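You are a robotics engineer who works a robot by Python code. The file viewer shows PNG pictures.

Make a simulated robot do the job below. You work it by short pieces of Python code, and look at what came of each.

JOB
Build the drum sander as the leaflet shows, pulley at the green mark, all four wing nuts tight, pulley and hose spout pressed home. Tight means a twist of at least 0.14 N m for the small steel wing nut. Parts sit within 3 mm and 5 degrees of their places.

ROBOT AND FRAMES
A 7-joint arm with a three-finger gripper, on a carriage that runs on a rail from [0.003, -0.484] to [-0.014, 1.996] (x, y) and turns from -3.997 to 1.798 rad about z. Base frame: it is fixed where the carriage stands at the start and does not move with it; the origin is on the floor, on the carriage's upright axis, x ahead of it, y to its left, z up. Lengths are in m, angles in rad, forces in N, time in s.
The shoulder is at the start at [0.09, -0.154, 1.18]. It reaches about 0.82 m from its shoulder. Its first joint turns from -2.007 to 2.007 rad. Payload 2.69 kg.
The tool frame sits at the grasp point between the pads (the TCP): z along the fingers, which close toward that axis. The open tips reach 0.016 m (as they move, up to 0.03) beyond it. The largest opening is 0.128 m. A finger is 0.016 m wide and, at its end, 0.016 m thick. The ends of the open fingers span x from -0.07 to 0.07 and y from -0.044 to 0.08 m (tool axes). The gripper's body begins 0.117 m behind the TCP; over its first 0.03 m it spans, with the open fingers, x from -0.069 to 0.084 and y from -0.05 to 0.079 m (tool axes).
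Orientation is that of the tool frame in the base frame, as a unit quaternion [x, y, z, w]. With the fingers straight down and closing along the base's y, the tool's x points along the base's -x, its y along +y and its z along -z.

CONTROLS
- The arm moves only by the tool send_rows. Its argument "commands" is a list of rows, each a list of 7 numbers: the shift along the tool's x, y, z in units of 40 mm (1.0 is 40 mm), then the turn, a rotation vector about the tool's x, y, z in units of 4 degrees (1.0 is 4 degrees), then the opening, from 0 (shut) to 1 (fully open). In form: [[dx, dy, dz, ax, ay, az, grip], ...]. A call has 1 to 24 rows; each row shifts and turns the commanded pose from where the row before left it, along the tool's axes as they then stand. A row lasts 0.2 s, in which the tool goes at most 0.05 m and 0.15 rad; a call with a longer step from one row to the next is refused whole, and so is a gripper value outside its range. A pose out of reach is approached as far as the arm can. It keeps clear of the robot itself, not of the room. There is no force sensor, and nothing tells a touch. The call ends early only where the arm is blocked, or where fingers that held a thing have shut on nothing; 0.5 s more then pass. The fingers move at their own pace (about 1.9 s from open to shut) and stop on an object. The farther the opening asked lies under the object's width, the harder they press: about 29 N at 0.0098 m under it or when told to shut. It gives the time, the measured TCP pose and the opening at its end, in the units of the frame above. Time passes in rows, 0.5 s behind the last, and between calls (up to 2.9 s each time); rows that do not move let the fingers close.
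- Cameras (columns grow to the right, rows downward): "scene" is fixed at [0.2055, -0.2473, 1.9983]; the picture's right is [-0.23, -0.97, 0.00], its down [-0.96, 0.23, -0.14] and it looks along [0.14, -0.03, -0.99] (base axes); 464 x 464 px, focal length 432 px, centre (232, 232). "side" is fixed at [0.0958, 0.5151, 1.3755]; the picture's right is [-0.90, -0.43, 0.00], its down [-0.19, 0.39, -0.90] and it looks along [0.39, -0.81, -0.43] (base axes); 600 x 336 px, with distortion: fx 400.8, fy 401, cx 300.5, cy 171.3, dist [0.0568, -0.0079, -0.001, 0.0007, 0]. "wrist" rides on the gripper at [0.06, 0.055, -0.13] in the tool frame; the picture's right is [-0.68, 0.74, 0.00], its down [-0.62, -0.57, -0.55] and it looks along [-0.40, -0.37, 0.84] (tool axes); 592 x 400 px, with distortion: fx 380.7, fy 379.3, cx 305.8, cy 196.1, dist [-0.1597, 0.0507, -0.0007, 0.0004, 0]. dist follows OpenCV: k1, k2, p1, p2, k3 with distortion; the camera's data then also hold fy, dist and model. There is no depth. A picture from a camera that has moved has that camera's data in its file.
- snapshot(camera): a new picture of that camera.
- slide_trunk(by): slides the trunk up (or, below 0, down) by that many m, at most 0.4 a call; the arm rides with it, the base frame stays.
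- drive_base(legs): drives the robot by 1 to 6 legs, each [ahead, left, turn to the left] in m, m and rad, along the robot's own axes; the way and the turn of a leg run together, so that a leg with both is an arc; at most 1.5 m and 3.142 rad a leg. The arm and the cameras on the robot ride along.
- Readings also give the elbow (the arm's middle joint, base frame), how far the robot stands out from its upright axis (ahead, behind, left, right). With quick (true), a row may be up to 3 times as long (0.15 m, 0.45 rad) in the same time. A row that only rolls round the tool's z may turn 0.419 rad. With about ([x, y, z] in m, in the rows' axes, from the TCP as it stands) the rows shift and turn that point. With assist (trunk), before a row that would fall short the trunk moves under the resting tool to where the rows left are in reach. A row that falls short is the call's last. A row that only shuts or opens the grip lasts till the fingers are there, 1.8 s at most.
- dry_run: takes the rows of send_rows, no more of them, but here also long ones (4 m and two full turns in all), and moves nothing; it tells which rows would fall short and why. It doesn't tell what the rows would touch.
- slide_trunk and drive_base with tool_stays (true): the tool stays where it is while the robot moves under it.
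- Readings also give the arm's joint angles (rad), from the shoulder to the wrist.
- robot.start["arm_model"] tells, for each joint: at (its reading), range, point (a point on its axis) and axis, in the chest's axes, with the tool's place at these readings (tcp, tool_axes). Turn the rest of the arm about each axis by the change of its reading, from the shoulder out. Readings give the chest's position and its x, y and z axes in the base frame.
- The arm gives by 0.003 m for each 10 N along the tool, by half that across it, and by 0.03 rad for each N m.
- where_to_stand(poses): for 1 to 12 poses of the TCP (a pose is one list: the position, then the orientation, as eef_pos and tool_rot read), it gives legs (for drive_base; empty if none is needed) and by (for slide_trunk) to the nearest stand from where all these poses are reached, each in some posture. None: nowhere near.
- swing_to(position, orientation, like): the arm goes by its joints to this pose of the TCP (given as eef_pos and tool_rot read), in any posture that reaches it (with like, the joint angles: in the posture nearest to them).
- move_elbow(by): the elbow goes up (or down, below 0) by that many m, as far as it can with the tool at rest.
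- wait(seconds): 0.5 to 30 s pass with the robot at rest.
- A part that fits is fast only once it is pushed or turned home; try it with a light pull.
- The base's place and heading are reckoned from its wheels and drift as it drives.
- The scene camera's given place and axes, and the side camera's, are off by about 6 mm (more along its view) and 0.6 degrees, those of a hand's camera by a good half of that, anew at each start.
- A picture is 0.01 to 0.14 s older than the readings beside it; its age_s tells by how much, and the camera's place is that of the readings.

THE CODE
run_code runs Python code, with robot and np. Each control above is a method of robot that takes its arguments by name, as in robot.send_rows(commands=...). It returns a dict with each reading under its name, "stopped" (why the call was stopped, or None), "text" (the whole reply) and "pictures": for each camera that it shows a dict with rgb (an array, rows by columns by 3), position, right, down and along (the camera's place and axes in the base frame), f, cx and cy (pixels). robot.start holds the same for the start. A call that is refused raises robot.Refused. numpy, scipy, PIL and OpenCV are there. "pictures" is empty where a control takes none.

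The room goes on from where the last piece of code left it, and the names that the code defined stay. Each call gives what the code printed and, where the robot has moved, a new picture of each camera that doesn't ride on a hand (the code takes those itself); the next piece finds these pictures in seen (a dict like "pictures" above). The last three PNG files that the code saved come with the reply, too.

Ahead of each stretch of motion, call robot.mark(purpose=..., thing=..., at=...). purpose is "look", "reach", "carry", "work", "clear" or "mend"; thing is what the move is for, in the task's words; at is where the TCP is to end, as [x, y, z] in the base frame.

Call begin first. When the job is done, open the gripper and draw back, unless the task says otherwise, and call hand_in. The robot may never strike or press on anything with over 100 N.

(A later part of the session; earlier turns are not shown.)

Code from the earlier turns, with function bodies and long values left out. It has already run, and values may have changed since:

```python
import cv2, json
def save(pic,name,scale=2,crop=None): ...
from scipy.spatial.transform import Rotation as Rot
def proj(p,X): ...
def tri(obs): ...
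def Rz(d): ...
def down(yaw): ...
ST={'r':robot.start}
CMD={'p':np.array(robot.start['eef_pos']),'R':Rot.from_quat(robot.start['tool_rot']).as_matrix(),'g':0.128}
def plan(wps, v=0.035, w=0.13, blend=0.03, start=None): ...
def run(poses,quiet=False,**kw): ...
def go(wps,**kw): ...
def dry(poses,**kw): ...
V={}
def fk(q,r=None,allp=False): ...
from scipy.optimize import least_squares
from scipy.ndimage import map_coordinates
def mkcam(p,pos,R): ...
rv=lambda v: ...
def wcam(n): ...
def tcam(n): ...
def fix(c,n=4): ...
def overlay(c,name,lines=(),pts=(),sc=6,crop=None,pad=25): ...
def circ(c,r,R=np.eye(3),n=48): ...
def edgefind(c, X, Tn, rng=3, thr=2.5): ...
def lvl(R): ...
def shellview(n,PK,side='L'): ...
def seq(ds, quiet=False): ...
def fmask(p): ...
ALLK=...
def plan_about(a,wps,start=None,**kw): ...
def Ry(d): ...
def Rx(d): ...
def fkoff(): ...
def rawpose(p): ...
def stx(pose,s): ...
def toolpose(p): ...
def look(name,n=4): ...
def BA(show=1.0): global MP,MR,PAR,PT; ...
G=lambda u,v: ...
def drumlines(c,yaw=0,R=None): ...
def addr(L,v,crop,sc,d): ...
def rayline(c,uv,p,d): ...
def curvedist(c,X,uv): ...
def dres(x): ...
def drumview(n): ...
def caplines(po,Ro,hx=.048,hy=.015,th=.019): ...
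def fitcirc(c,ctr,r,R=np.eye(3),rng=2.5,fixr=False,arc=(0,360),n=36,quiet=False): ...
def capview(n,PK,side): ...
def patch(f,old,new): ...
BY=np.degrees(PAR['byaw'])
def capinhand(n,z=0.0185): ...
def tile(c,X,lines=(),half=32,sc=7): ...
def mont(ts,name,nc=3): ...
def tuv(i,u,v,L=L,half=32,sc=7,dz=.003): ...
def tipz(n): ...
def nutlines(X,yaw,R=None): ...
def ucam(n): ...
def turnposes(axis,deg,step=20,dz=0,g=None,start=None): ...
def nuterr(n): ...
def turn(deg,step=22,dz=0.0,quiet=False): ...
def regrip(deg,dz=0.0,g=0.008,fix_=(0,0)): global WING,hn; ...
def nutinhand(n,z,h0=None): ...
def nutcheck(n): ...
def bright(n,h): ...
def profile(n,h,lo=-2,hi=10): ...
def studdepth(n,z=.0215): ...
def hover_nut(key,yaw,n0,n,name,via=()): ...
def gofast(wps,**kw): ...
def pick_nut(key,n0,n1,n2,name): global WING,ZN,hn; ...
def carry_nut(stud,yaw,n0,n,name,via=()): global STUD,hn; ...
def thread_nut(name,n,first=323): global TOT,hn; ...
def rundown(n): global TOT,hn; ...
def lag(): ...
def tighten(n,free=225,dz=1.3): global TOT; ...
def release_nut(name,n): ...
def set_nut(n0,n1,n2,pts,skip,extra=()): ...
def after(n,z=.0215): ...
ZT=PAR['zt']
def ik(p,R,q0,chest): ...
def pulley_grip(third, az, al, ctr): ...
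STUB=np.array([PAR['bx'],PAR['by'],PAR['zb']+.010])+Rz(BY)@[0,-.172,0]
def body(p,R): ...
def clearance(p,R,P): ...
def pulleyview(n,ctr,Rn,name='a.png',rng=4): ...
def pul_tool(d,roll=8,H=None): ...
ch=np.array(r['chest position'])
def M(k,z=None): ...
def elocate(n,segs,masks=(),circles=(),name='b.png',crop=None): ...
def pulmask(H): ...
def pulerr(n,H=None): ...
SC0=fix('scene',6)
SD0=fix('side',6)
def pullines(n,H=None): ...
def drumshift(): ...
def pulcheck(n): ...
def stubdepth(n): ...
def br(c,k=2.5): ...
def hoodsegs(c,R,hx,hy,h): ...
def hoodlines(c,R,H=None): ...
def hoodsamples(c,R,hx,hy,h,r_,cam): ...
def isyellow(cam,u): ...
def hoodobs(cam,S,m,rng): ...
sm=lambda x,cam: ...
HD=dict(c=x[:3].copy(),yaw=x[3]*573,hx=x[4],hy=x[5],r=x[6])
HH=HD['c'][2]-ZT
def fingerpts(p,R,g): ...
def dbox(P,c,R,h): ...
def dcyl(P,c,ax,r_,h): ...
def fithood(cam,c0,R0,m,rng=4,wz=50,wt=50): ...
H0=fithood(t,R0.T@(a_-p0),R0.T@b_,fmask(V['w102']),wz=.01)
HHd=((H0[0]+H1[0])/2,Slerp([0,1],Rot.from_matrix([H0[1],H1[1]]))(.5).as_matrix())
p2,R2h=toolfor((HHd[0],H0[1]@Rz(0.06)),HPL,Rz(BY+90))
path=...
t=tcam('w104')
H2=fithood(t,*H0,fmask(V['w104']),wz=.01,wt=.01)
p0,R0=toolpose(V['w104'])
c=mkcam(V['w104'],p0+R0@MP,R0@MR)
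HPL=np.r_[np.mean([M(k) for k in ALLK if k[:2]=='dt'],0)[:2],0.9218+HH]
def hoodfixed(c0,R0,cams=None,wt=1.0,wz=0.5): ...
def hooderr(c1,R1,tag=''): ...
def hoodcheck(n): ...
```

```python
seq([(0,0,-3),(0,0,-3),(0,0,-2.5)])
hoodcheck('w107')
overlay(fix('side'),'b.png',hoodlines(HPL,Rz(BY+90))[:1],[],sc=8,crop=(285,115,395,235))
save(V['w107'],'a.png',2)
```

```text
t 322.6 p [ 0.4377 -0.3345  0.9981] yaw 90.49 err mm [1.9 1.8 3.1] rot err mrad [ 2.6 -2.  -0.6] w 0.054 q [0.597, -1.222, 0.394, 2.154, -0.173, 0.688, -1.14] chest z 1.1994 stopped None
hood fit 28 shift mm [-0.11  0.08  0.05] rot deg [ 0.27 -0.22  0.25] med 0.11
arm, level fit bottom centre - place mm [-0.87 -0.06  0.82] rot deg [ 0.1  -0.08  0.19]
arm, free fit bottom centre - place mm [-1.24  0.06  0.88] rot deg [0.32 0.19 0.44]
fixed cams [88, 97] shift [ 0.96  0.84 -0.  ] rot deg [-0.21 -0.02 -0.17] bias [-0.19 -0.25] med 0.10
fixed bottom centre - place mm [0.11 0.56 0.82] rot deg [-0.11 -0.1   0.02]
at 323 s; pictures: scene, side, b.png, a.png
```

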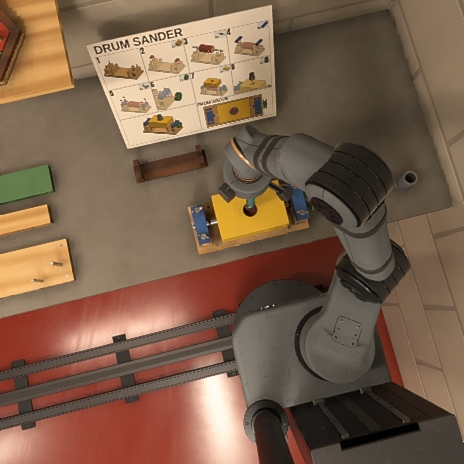

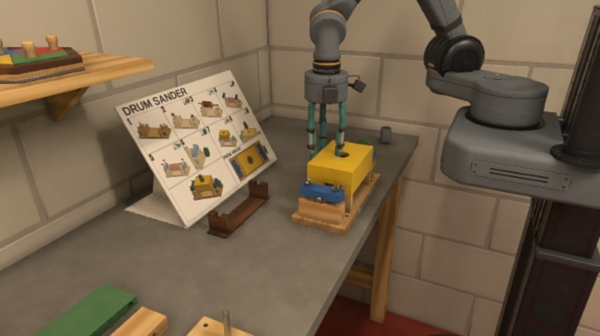

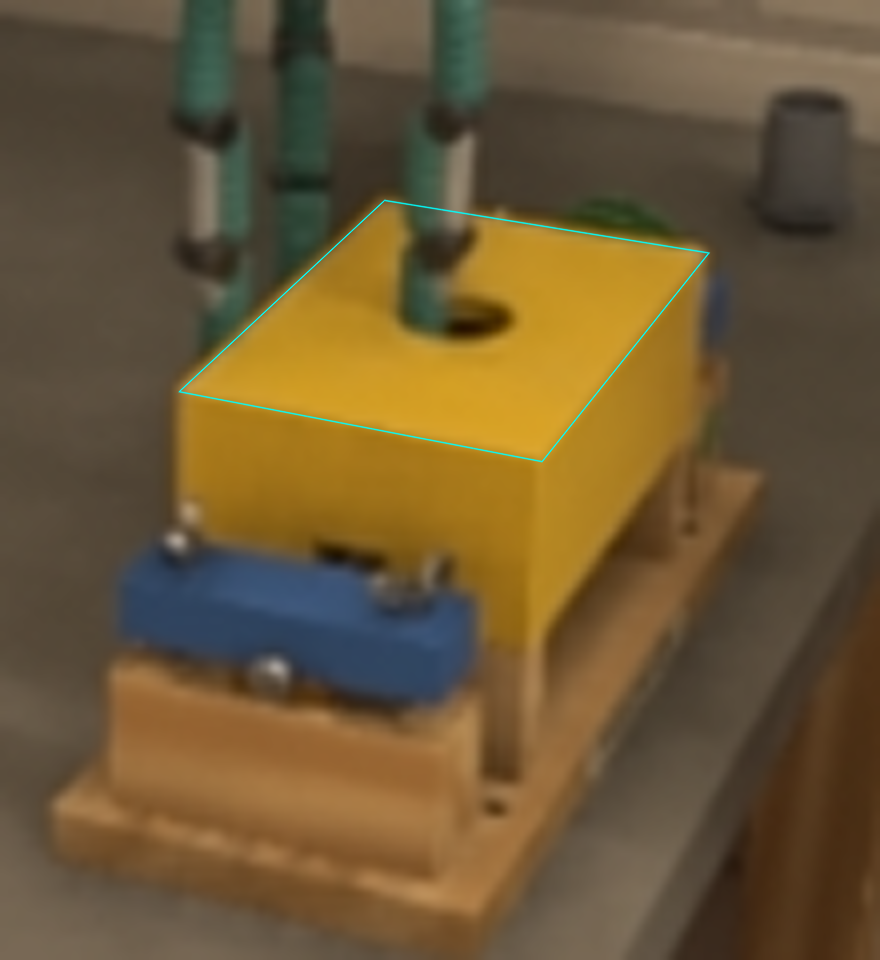

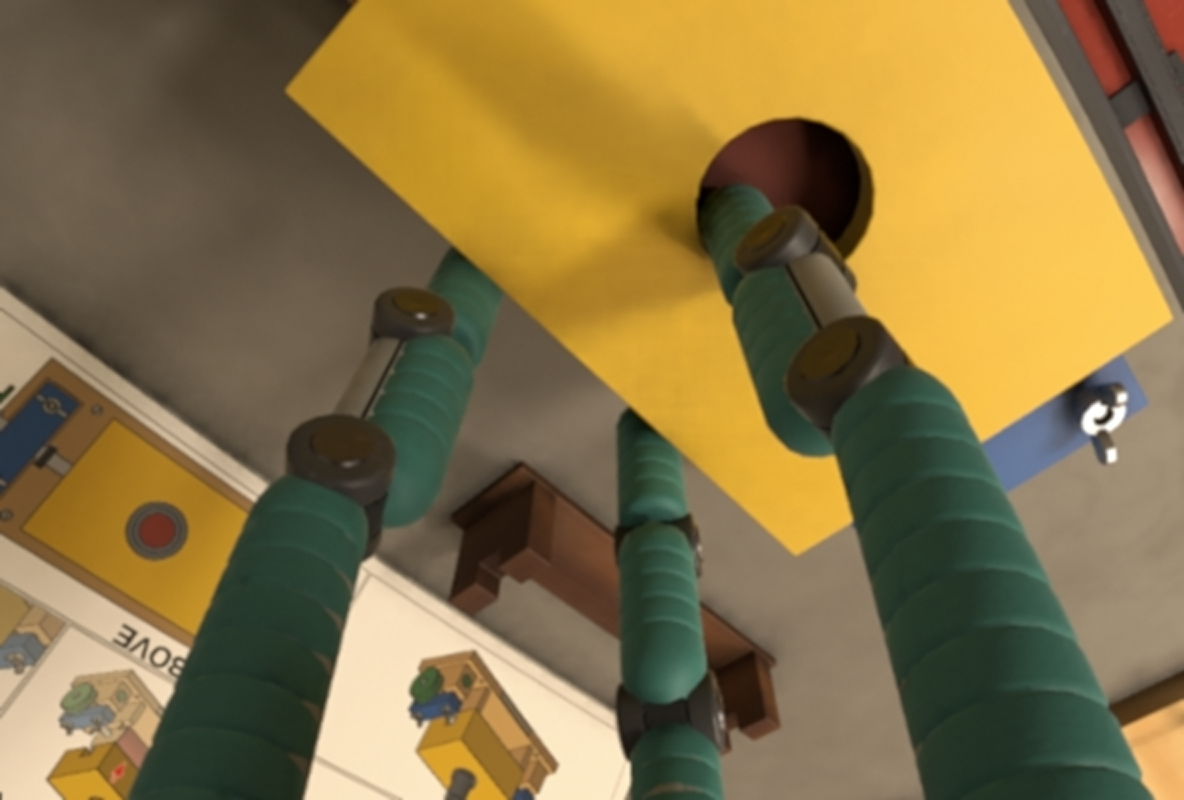

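```python
c86=wcam('w86'); c87=wcam('w87')
print(tri([(c86,(312/2-.25,206/2-.25)),(SC0,(410.2,177.6))]), tri([(c87,(231/2-.25,210/2-.25)),(SC0,(410.2,177.6))]))
def spoutlines(top,R=np.eye(3),S=None):
    S=S or SPD; top=np.array(top); return [circ(top-R[:,2]*d,r_,R) for d,r_ in S]
SP=np.array(PT['spt']); print(SP)
cams=[dict(c86),dict(c87),dict(fix('scene',8)),dict(fix('side',8))]
x=np.r_[SP,0.0138]
A_=np.linspace(0,2*np.pi,30,endpoint=False); Cc=np.c_[np.cos(A_),np.sin(A_),0*A_]; Tt=np.c_[-np.sin(A_),np.cos(A_),0*A_]
for it in range(3):
    OBS=[]
    for cam in cams[:3]:
        for i in range(30):
            P=x[:3]+x[3]*Cc[i]; e=edgefind(cam,P,Tt[i],2.5 if cam is not cams[2] else 1.2)
            if e is not None:
                t=proj(cam,P+1e-4*Tt[i])-proj(cam,P);t/=np.linalg.norm(t);OBS.append((cam,i,e,np.array([-t[1],t[0]])))
    so=least_squares(lambda x:[(proj(cam,x[:3]+x[3]*Cc[i])-e)@nn for cam,i,e,nn in OBS],x,x_scale=.001,loss='soft_l1',f_scale=.3);x=so.x
print((1000*x).round(1),len(OBS),np.median(abs(so.fun))); SP=x[:3].copy(); Ls=SP[2]-ZT
SPD=[(0,x[3]),(0,.0172),(Ls-.011,.0225),(Ls-.007,.0225),(Ls,.0172)]
mont([tile(br(c,1.8),SP-[0,0,.025],spoutlines(SP) if k else [],half=h_,sc=s_) for k in(0,1) for c,h_,s_ in((c87,60,4),(c86,60,4),(cams[3],15,16))],'a.png',3)
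```

```text
(array([ 0.3876, -0.7678,  0.9122]), [np.float64(0.2), np.float64(0.2)]) (array([ 0.3877, -0.7676,  0.9124]), [np.float64(0.4), np.float64(0.4)])
[ 0.3879 -0.7674  0.9121]
[ 388.  -767.1  913.1   13.8] 90 0.20098305309305092
at 323 s; pictures: a.png
```

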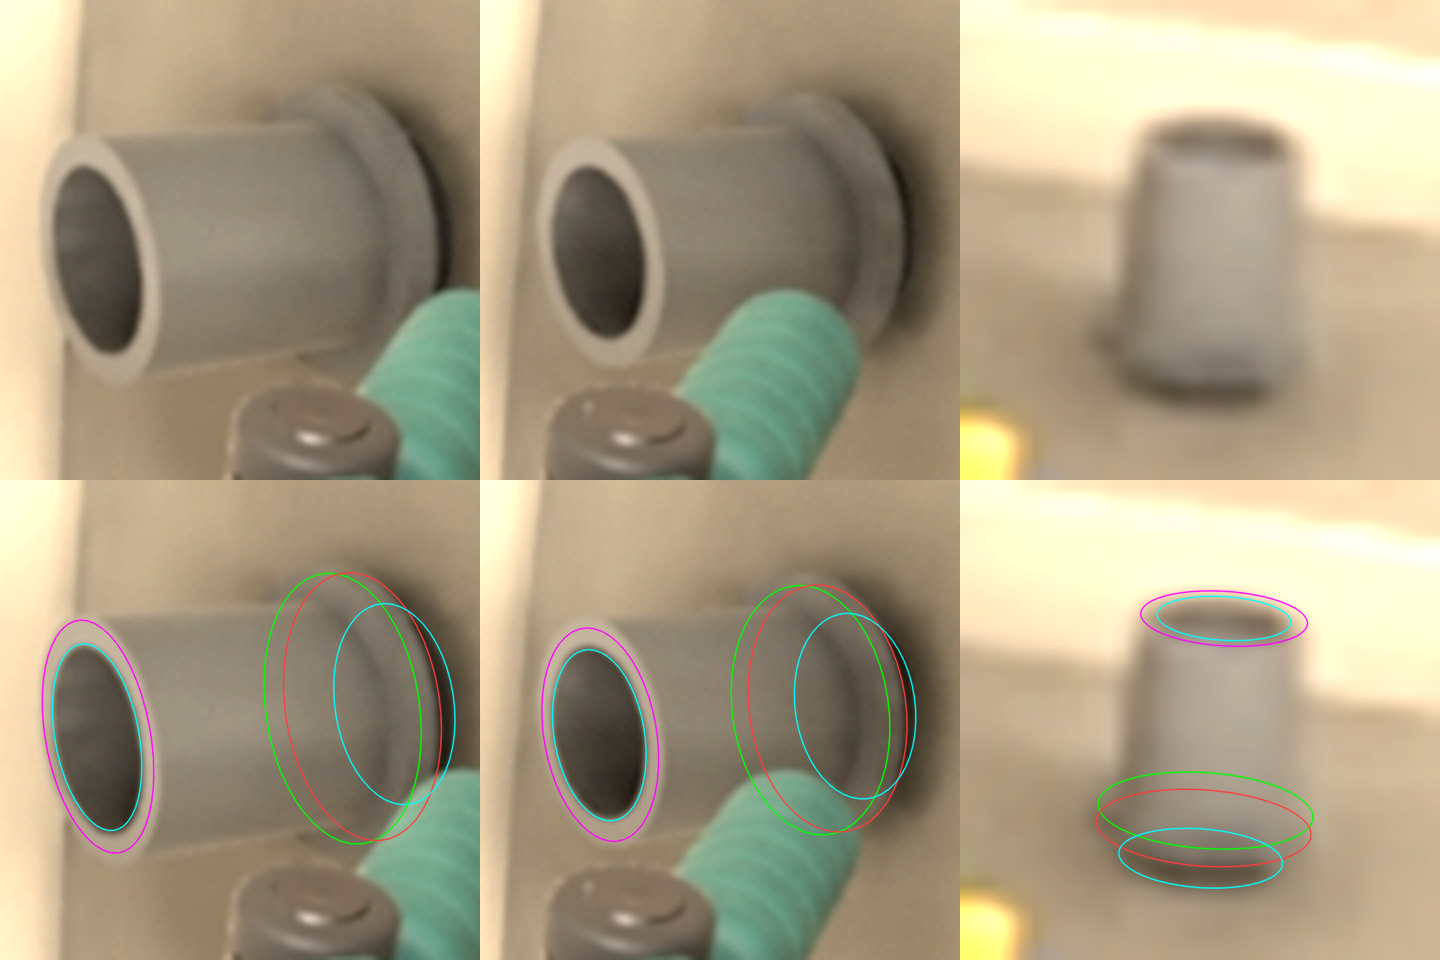

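```python
SP=np.array([0.3880,-0.7672,0.9128]); Ls=0.054; SPD=[(0,.0139),(0,.018),(Ls-.012,.023),(Ls-.008,.023),(Ls,.017)]
robot.mark(purpose='clear',thing='hood',at=(CMD['p']+[0,0,.004]).tolist())
seq([(0,0,2.5),(0,0,0,0,0.068)],quiet=True)
sp=np.r_[SP[:2],0.9035]; sR=down(90)
path=plan([(CMD['p']+[0,0,.042],None,None),([0.41,-0.56,1.03],sR,0.064),(sp+[0,0,.09],sR,0.058),(sp+[0,0,.05],sR,0.058)],v=0.04,blend=.022)
print([round(1000*min(dbox(fingerpts(*x_),HPL-[0,0,HH/2],Rz(90),[.083,.0552,HH/2]),dcyl(fingerpts(*x_),STUB+[0,.03,0],np.array([0,1,0]),.045,.03))) for x_ in path]); print([(x_[0]-CMD['p']).round(3) for x_ in path[:3]])
dry(path+plan([(sp,None,None)],start=path[-1]))
q=np.array(ST['r']['joint angles']); m=[]
for p,R,g in path+[(sp,sR,0)]:
    q,e=ik(p,R,q,ch); m.append(np.array(fk(q,ST['r'],True)[2])[:,1].min())
print(min(m),q)
```

```text
[0, 23, 25, 23, 21, 28, 34, 41, 69, 102, 135, 171, 203, 205, 205]
[array([0.   , 0.   , 0.016]), array([-0.001, -0.008,  0.039]), array([-0.005, -0.044,  0.04 ])]
every row is in reach
-0.7678012616705435 [ 1.3765 -0.8039  0.764   1.9598 -0.1225  0.4837 -2.2665]
at 323 s; pictures: scene, side
```

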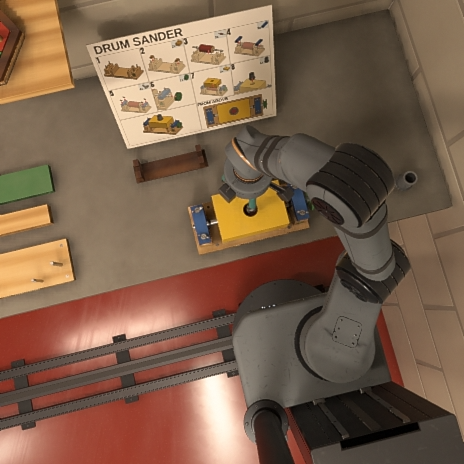

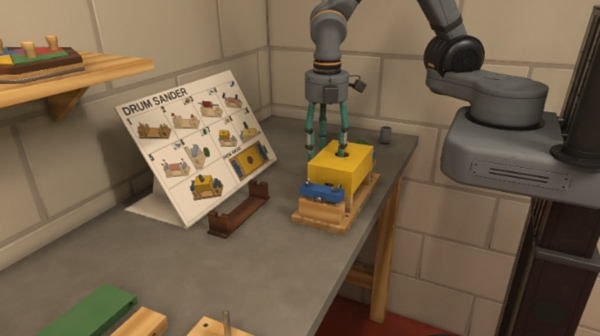

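```python
robot.mark(purpose='reach',thing='hose spout',at=sp.tolist())
run(path)
look('w108')
p0,R0=toolpose(V['w108']); c=mkcam(V['w108'],p0+R0@MP,R0@MR)
a,_=fitcirc(c,SP,0.0139,rng=3); b,_=fitcirc(c,a,0.018,rng=2)
print(p0)
overlay(c,'a.png',spoutlines(a),sc=2,crop=(0,0,592,400))
hooderr(*hoodfixed(HPL,Rz(BY+90)))
```

```text
t 326.7 p [ 0.3907 -0.7663  0.9521] yaw 89.92 err mm [ 2.7  0.9 -1.4] rot err mrad [ 2.8 -0.  -1.4] w 0.0583 q [1.286, -0.691, 0.614, 1.988, -0.154, 0.628, -2.335] chest z 1.1993 stopped None
circ [ 0.3887 -0.7663  0.9128] r 14.06 36 med 0.05
circ [ 0.3886 -0.7664  0.9128] r 18.61 34 med 0.05
[ 0.3892 -0.767   0.9518]
fixed cams [111, 104] shift [-0.27  0.19  0.87] rot deg [-0.11 -0.04 -0.06] bias [-0.23 -0.25] med 0.12
 bottom centre - place mm [-0.23  0.08  0.87] rot deg [-0.11 -0.04 -0.06]
at 327 s; pictures: scene, side, a.png
```

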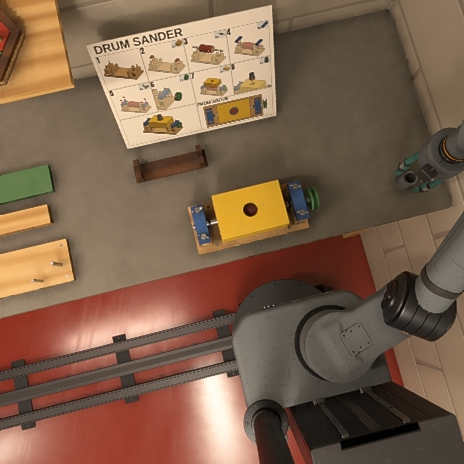

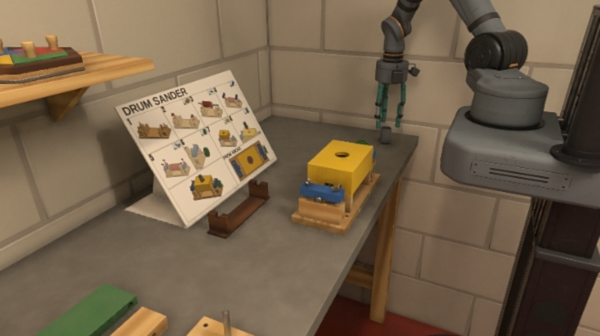

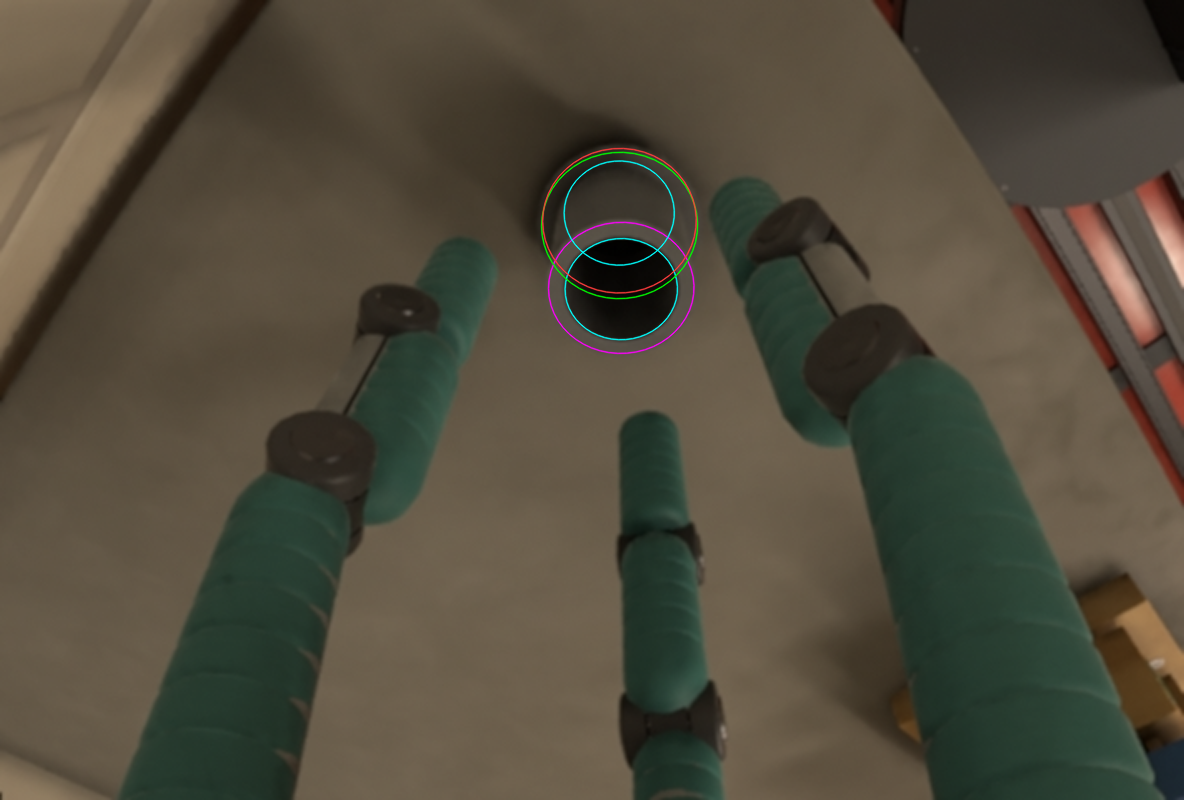

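```python
SCH=fix('scene',8); SDH=fix('side',8)
CMD['p']=p0.copy(); SP=a.copy(); sp=np.r_[SP[:2],0.904]
go([(sp,sR,0.052)],v=0.018)
look('w109')
p0,R0=toolpose(V['w109']); c=mkcam(V['w109'],p0+R0@MP,R0@MR)
a,_=fitcirc(c,SP,0.014,rng=3); b,_=fitcirc(c,a,0.0185,rng=2)
print(p0,a-p0)
overlay(br(c,1.6),'a.png',spoutlines(a),sc=4,crop=(200,80,420,280))
```

```text
t 328.1 p [ 0.389  -0.7654  0.9031] yaw 89.84 err mm [ 0.3  0.9 -0.9] rot err mrad [ 7.1  1.4 -2.8] w 0.054 q [1.333, -0.754, 0.756, 1.977, -0.112, 0.476, -2.281] chest z 1.199 stopped None
circ [ 0.3887 -0.7668  0.9128] r 13.98 36 med 0.04
circ [ 0.3887 -0.7668  0.9128] r 18.48 36 med 0.05
[ 0.3878 -0.7659  0.9033] [ 0.0009 -0.0009  0.0095]
at 328 s; pictures: scene, side, a.png
```

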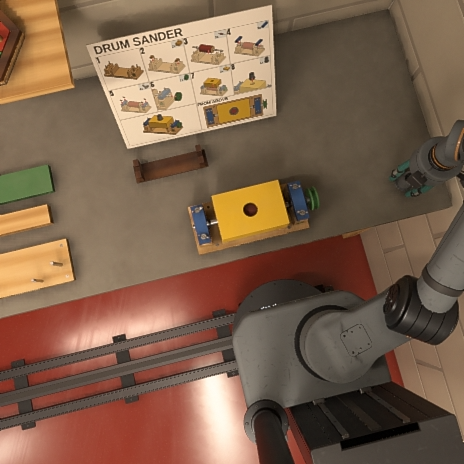

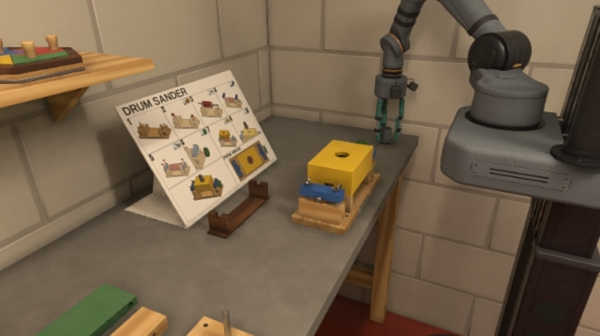

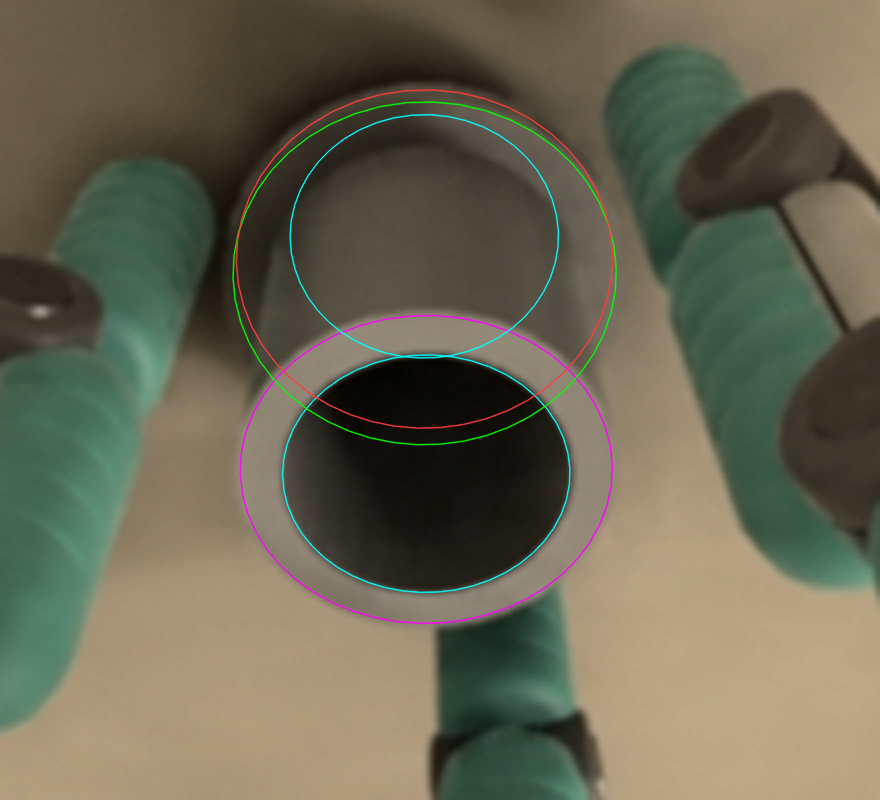

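```python
seq([(0.9,-0.9,0,0,0.046),(0,0,0,0,0.022)])
look('w110'); t=tcam('w110')
p0,R0=toolpose(V['w110'])
a,_=fitcirc(t,np.array([0,0,-.0095]),0.014,rng=3); b,_=fitcirc(t,a,0.0185,rng=2); fl,_=fitcirc(t,np.array([0,0,.0325]),0.024,rng=2,arc=(-25,60))
print(a*1000,b*1000,fl*1000)
overlay(br(t,1.6),'a.png',spoutlines(a,Rx(180)),sc=4,crop=(200,80,420,280))
HOLE=HPL+[0,0,.0008]
tp=HOLE+[0,0,.0445]
path=plan([(np.r_[CMD['p'][:2],0.975],None,None),([0.39,-0.58,1.052],None,None),(tp+[0,0,.022],None,None),(tp+[0,0,.009],None,None)],v=0.04,blend=.04)
print([x_[0].round(3) for x_ in path]); dry(path+plan([(tp-[0,0,.02],None,None)],start=path[-1]))
```

```text
t 328.9 p [ 0.3899 -0.7667  0.9037] yaw 89.84 err mm [ 0.3  0.5 -0.3] rot err mrad [ 5.7 -0.  -2.8] w 0.0356 q [1.333, -0.75, 0.757, 1.972, -0.112, 0.48, -2.283] chest z 1.199 stopped None
circ [-0.0004  0.     -0.0095] r 13.99 36 med 0.04
circ [-0.0003  0.0001 -0.0095] r 18.45 33 med 0.04
circ [0.0007 0.0008 0.0325] r 24.04 34 med 0.04
[-0.3662  0.0012 -9.5   ] [-0.278   0.0834 -9.5   ] [ 0.6541  0.7633 32.5   ]
[array([ 0.39 , -0.767,  0.919]), array([ 0.39 , -0.767,  0.948]), array([ 0.39 , -0.753,  0.977]), array([ 0.39 , -0.722,  0.993]), array([ 0.39 , -0.688,  1.008]), array([ 0.39 , -0.653,  1.022]), array([ 0.39 , -0.619,  1.036]), array([ 0.39 , -0.584,  1.047]), array([ 0.39 , -0.547,  1.052]), array([ 0.391, -0.51 ,  1.052]), array([ 0.391, -0.473,  1.051]), array([ 0.391, -0.435,  1.051]), array([ 0.391, -0.398,  1.051]), array([ 0.392, -0.361,  1.051]), array([ 0.392, -0.338,  1.048]), array([ 0.392, -0.336,  1.037])]
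every row is in reach
at 329 s; pictures: scene, side, a.png
```

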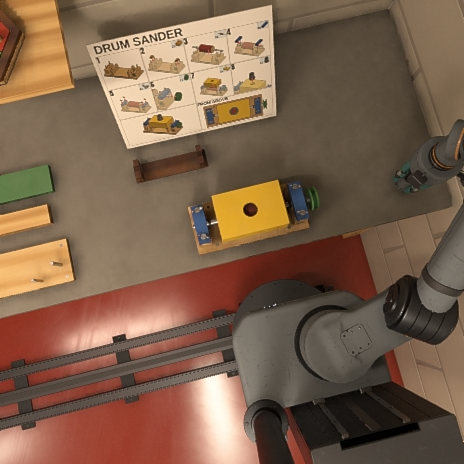

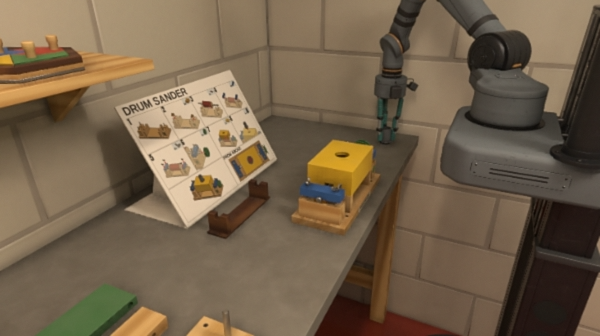

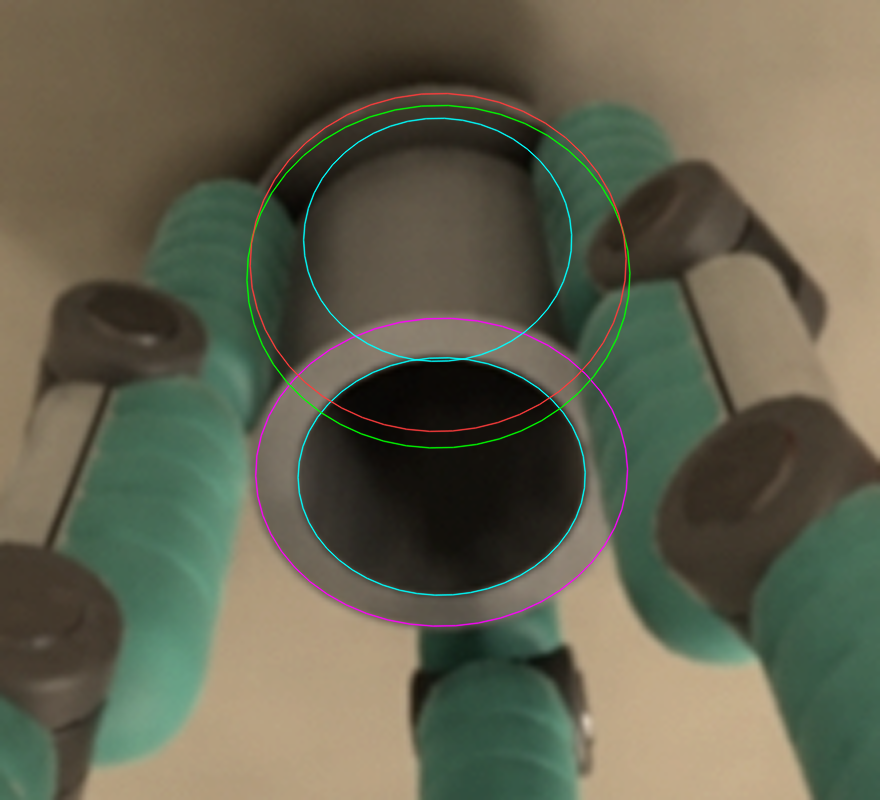

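```python
robot.mark(purpose='carry',thing='hose spout',at=tp.tolist())
run(path)
def spoutcheck(n,name='a.png'):
    look(n); t=tcam(n); p0,R0=toolpose(V[n])
    a,_=fitcirc(t,np.array([0,0,-.0095]),0.014,rng=3)
    m=fmask(V[n]); cv2.fillConvexPoly(m,cv2.convexHull(proj(t,np.vstack([circ([0,0,-.0095],.021),circ([0,0,.037],.027)])).astype(np.int32)),1)
    hc,hr=fithood(t,R0.T@(HOLE-p0),R0.T@Rz(BY+90),m,wz=.05)
    e=Rz(90)@hr.T@(np.array([-.0001,.0001,.0445])-hc)
    print('spigot end - hole centre mm',(1000*e).round(2),'by arm',(1000*(p0+R0@[0,0,.0445]-HOLE)).round(2),'tilt',(1000*R0[:2,2]).round(1))
    overlay(t,name,hoodlines(hc,hr)[0:3:2]+spoutlines(a,Rx(180))[:1],sc=2,crop=(0,0,592,400))
    sd=fix('side',8); L=spoutlines(p0+R0@[0,0,-.0095],R0@Rx(180))[3:]+[circ(HOLE,.0175)]
    mont([tile(sd,HOLE+[0,0,.01],l,half=22,sc=12) for l in([],L)],'b.png',2); return e
e=spoutcheck('w111')
```

```text
t 332.5 p [ 0.3909 -0.3343  1.0383] yaw 89.84 err mm [-0.9  1.9  0.9] rot err mrad [ 7.1  1.4 -2.8] w 0.0356 q [0.49, -1.199, 0.147, 2.318, -0.197, 0.784, -1.073] chest z 1.199 stopped None
circ [-0.0003 -0.0001 -0.0095] r 14.00 36 med 0.04
hood fit 25 shift mm [-0.85  1.   -0.86] rot deg [ 0.   -0.    0.21] med 0.09
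spigot end - hole centre mm [-1.2   2.62 10.56] by arm [-2.11  1.66  9.71] tilt [-1.8  6.2]
at 333 s; pictures: scene, side, a.png, b.png
```

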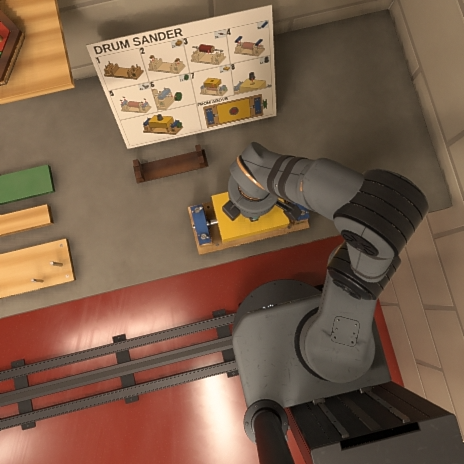

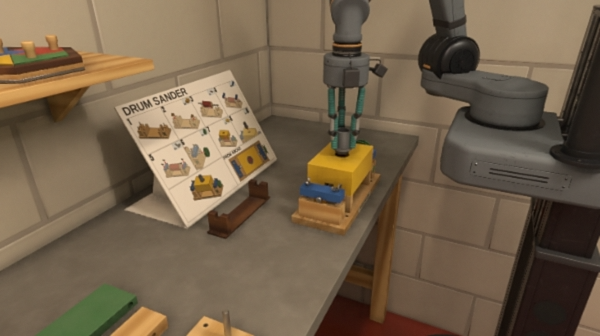

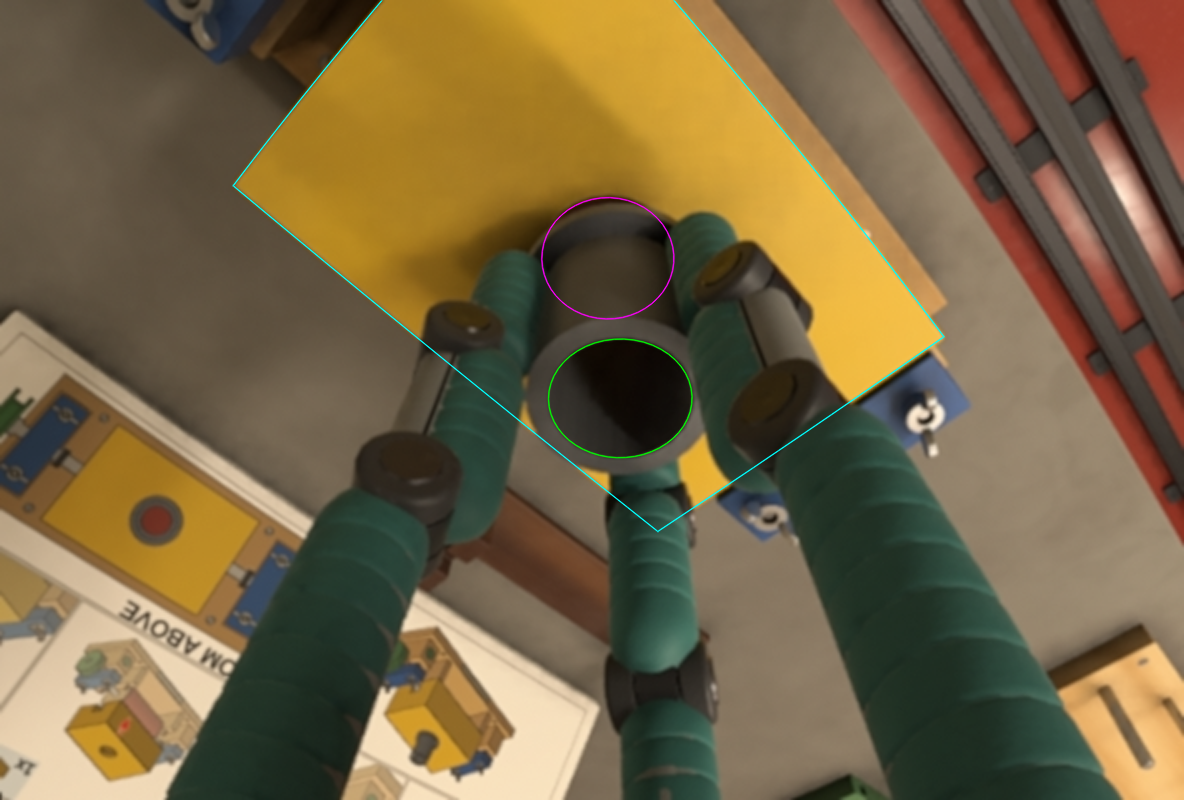

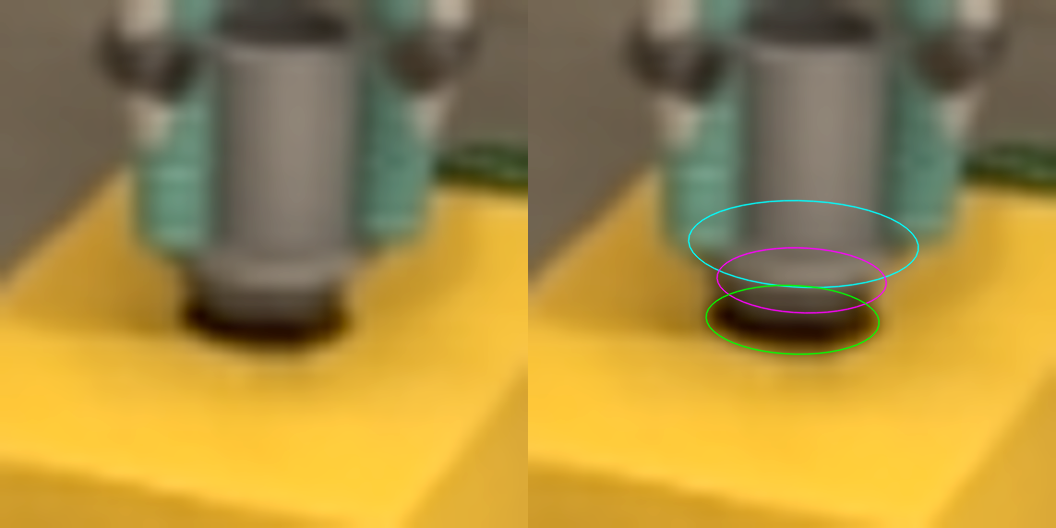

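```python
seq([(0.8,-1.4,-4),(0.5,-1.0,-4)])
e=spoutcheck('w112')
```

```text
t 333.4 p [ 0.3953 -0.3374  1.0298] yaw 89.84 err mm [2.2 1.2 0.4] rot err mrad [ 4.2  1.4 -2.8] w 0.0356 q [0.586, -1.295, 0.208, 2.281, -0.188, 0.756, -1.063] chest z 1.1994 stopped None
circ [-0.0003 -0.0001 -0.0095] r 14.00 36 med 0.05
hood fit 27 shift mm [-0.55  0.36 -1.33] rot deg [ 0.   -0.    0.14] med 0.07
spigot end - hole centre mm [ 0.79 -0.77  2.49] by arm [ 0.53 -1.42  1.17] tilt [-1.9  4.7]
at 333 s; pictures: scene, side, a.png, b.png
```

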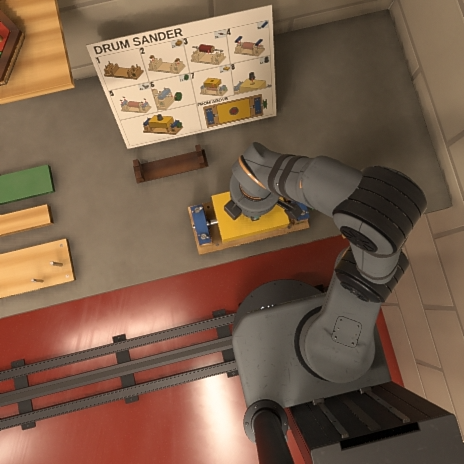

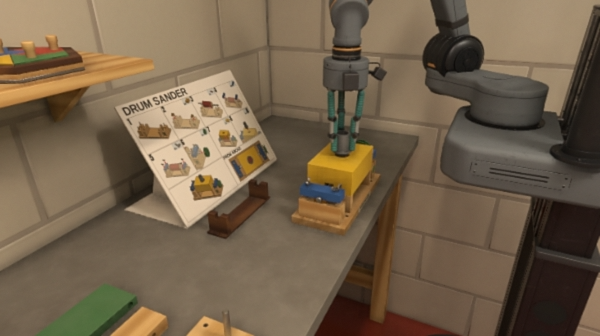

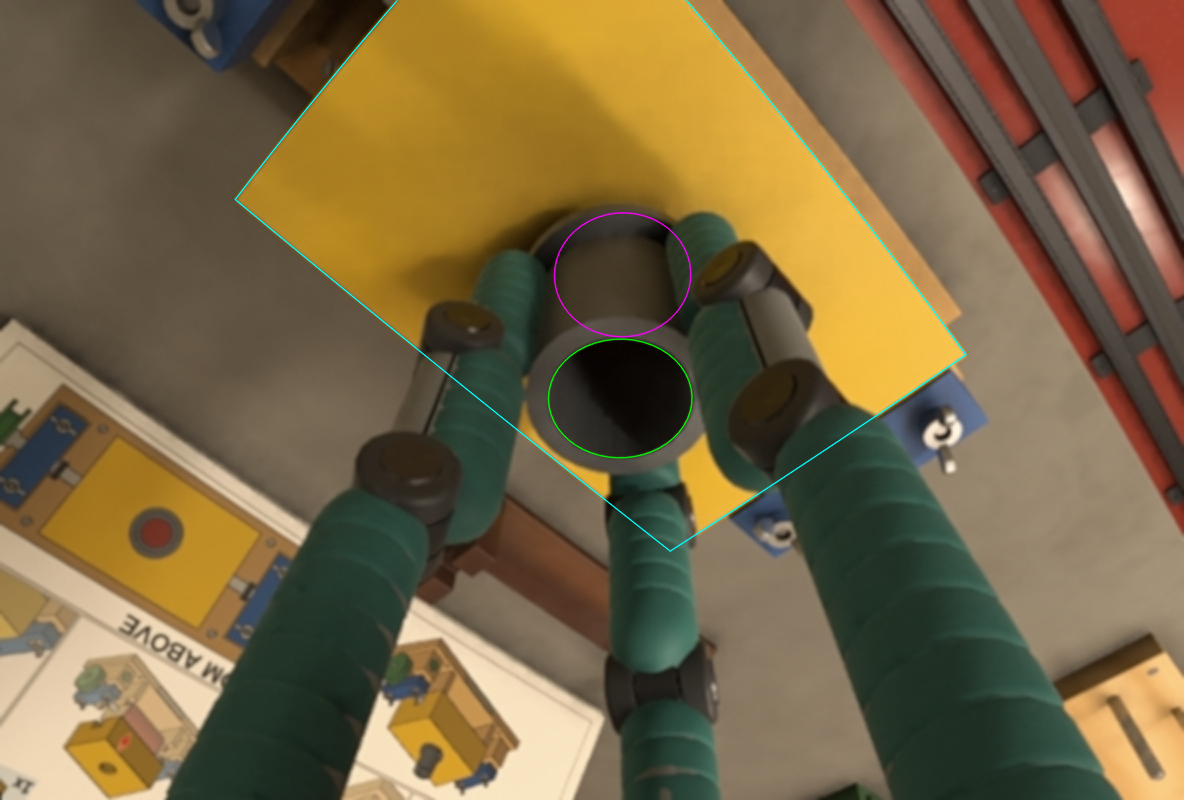

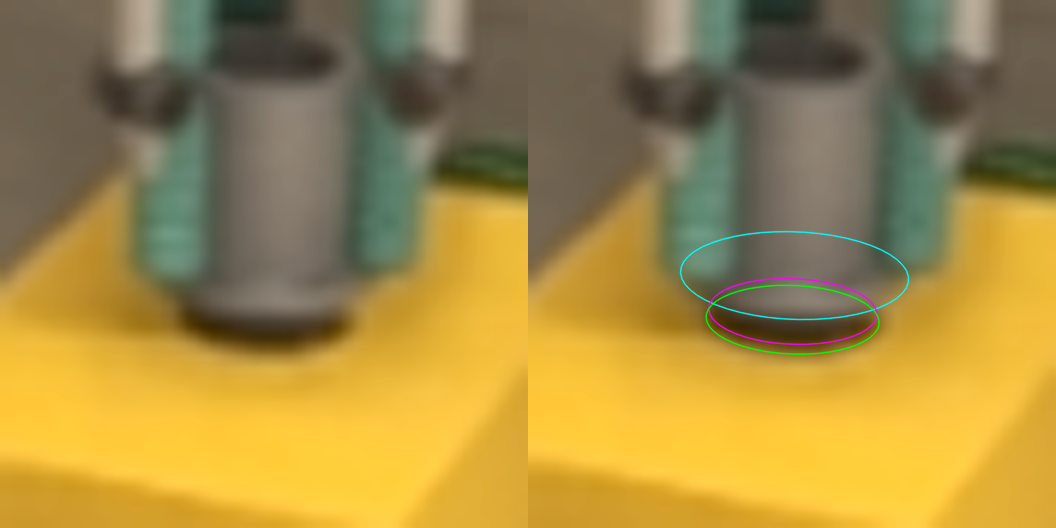

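```python
robot.mark(purpose='work',thing='hose spout',at=(tp-[0,0,.008]).tolist())
seq([(-0.7,0.9,-1),(0,0,-2.5),(0,0,-2.5)])
e=spoutcheck('w113')
```

```text
t 334.2 p [ 0.3915 -0.3361  1.025 ] yaw 89.84 err mm [-0.9  1.6  1.6] rot err mrad [ 5.7 -0.  -2.8] w 0.0356 q [0.585, -1.3, 0.223, 2.29, -0.182, 0.728, -1.051] chest z 1.1994 stopped None
circ [-0.0003 -0.0001 -0.0095] r 14.00 36 med 0.06
hood fit 29 shift mm [-0.4   1.   -0.59] rot deg [ 0.  -0.   0.2] med 0.05
spigot end - hole centre mm [-0.03 -0.39 -3.15] by arm [-0.92 -0.9  -3.73] tilt [-1.1  4.6]
at 334 s; pictures: scene, side, a.png, b.png
```

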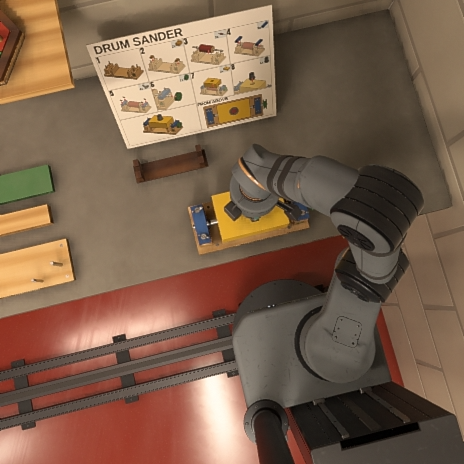

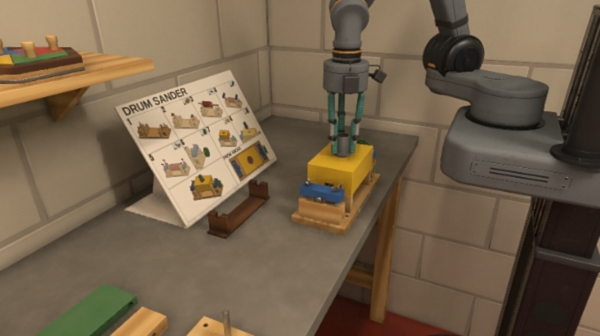

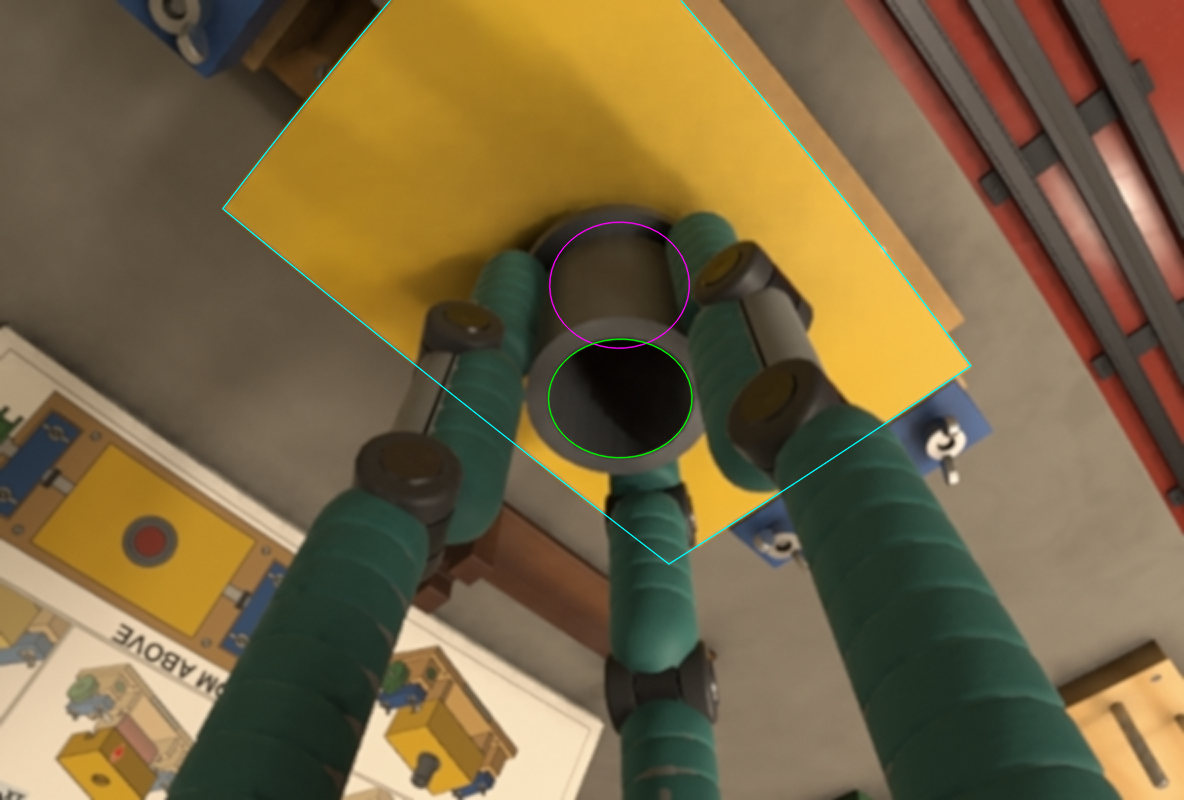

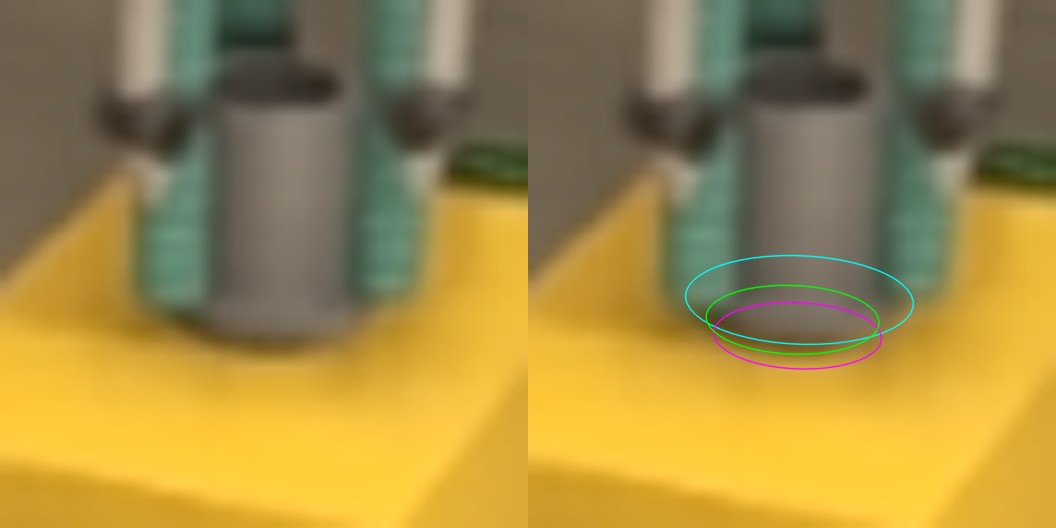

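```python
seq([(0,0.2,-3),(0,0,-3),(0,0,-3)])
e=spoutcheck('w114','c.png')
seq([(0,0,-2),(0,0,-2)])
e=spoutcheck('w115')
```

```text
t 335.1 p [ 0.3938 -0.337   1.0207] yaw 89.68 err mm [1.4 0.5 6.3] rot err mrad [ 5.7 -0.  -5.7] w 0.0356 q [0.586, -1.299, 0.241, 2.293, -0.173, 0.702, -1.045] chest z 1.1996 stopped None
circ [-0.0003 -0.0001 -0.0095] r 14.00 36 med 0.06
hood fit 29 shift mm [-0.46  0.3  -0.65] rot deg [ 0.   -0.    0.08] med 0.09
spigot end - hole centre mm [-0.39  0.01 -7.73] by arm [-0.58 -0.56 -8.38] tilt [-0.5  5.3]
t 335.8 p [ 0.3937 -0.337   1.0206] yaw 89.84 err mm [ 1.3  0.5 10.2] rot err mrad [ 5.7 -2.8 -2.8] w 0.0356 q [0.586, -1.3, 0.241, 2.295, -0.175, 0.696, -1.038] chest z 1.2001 stopped None
circ [-0.0004 -0.0003 -0.0095] r 13.99 36 med 0.07
hood fit 29 shift mm [-0.46 -0.61 -0.15] rot deg [ 0.  -0.   0.1] med 0.08
spigot end - hole centre mm [-0.29 -0.04 -7.92] by arm [ 0.43 -0.59 -8.07] tilt [4.  6.4]
at 336 s; pictures: scene, side, c.png, a.png, b.png
```

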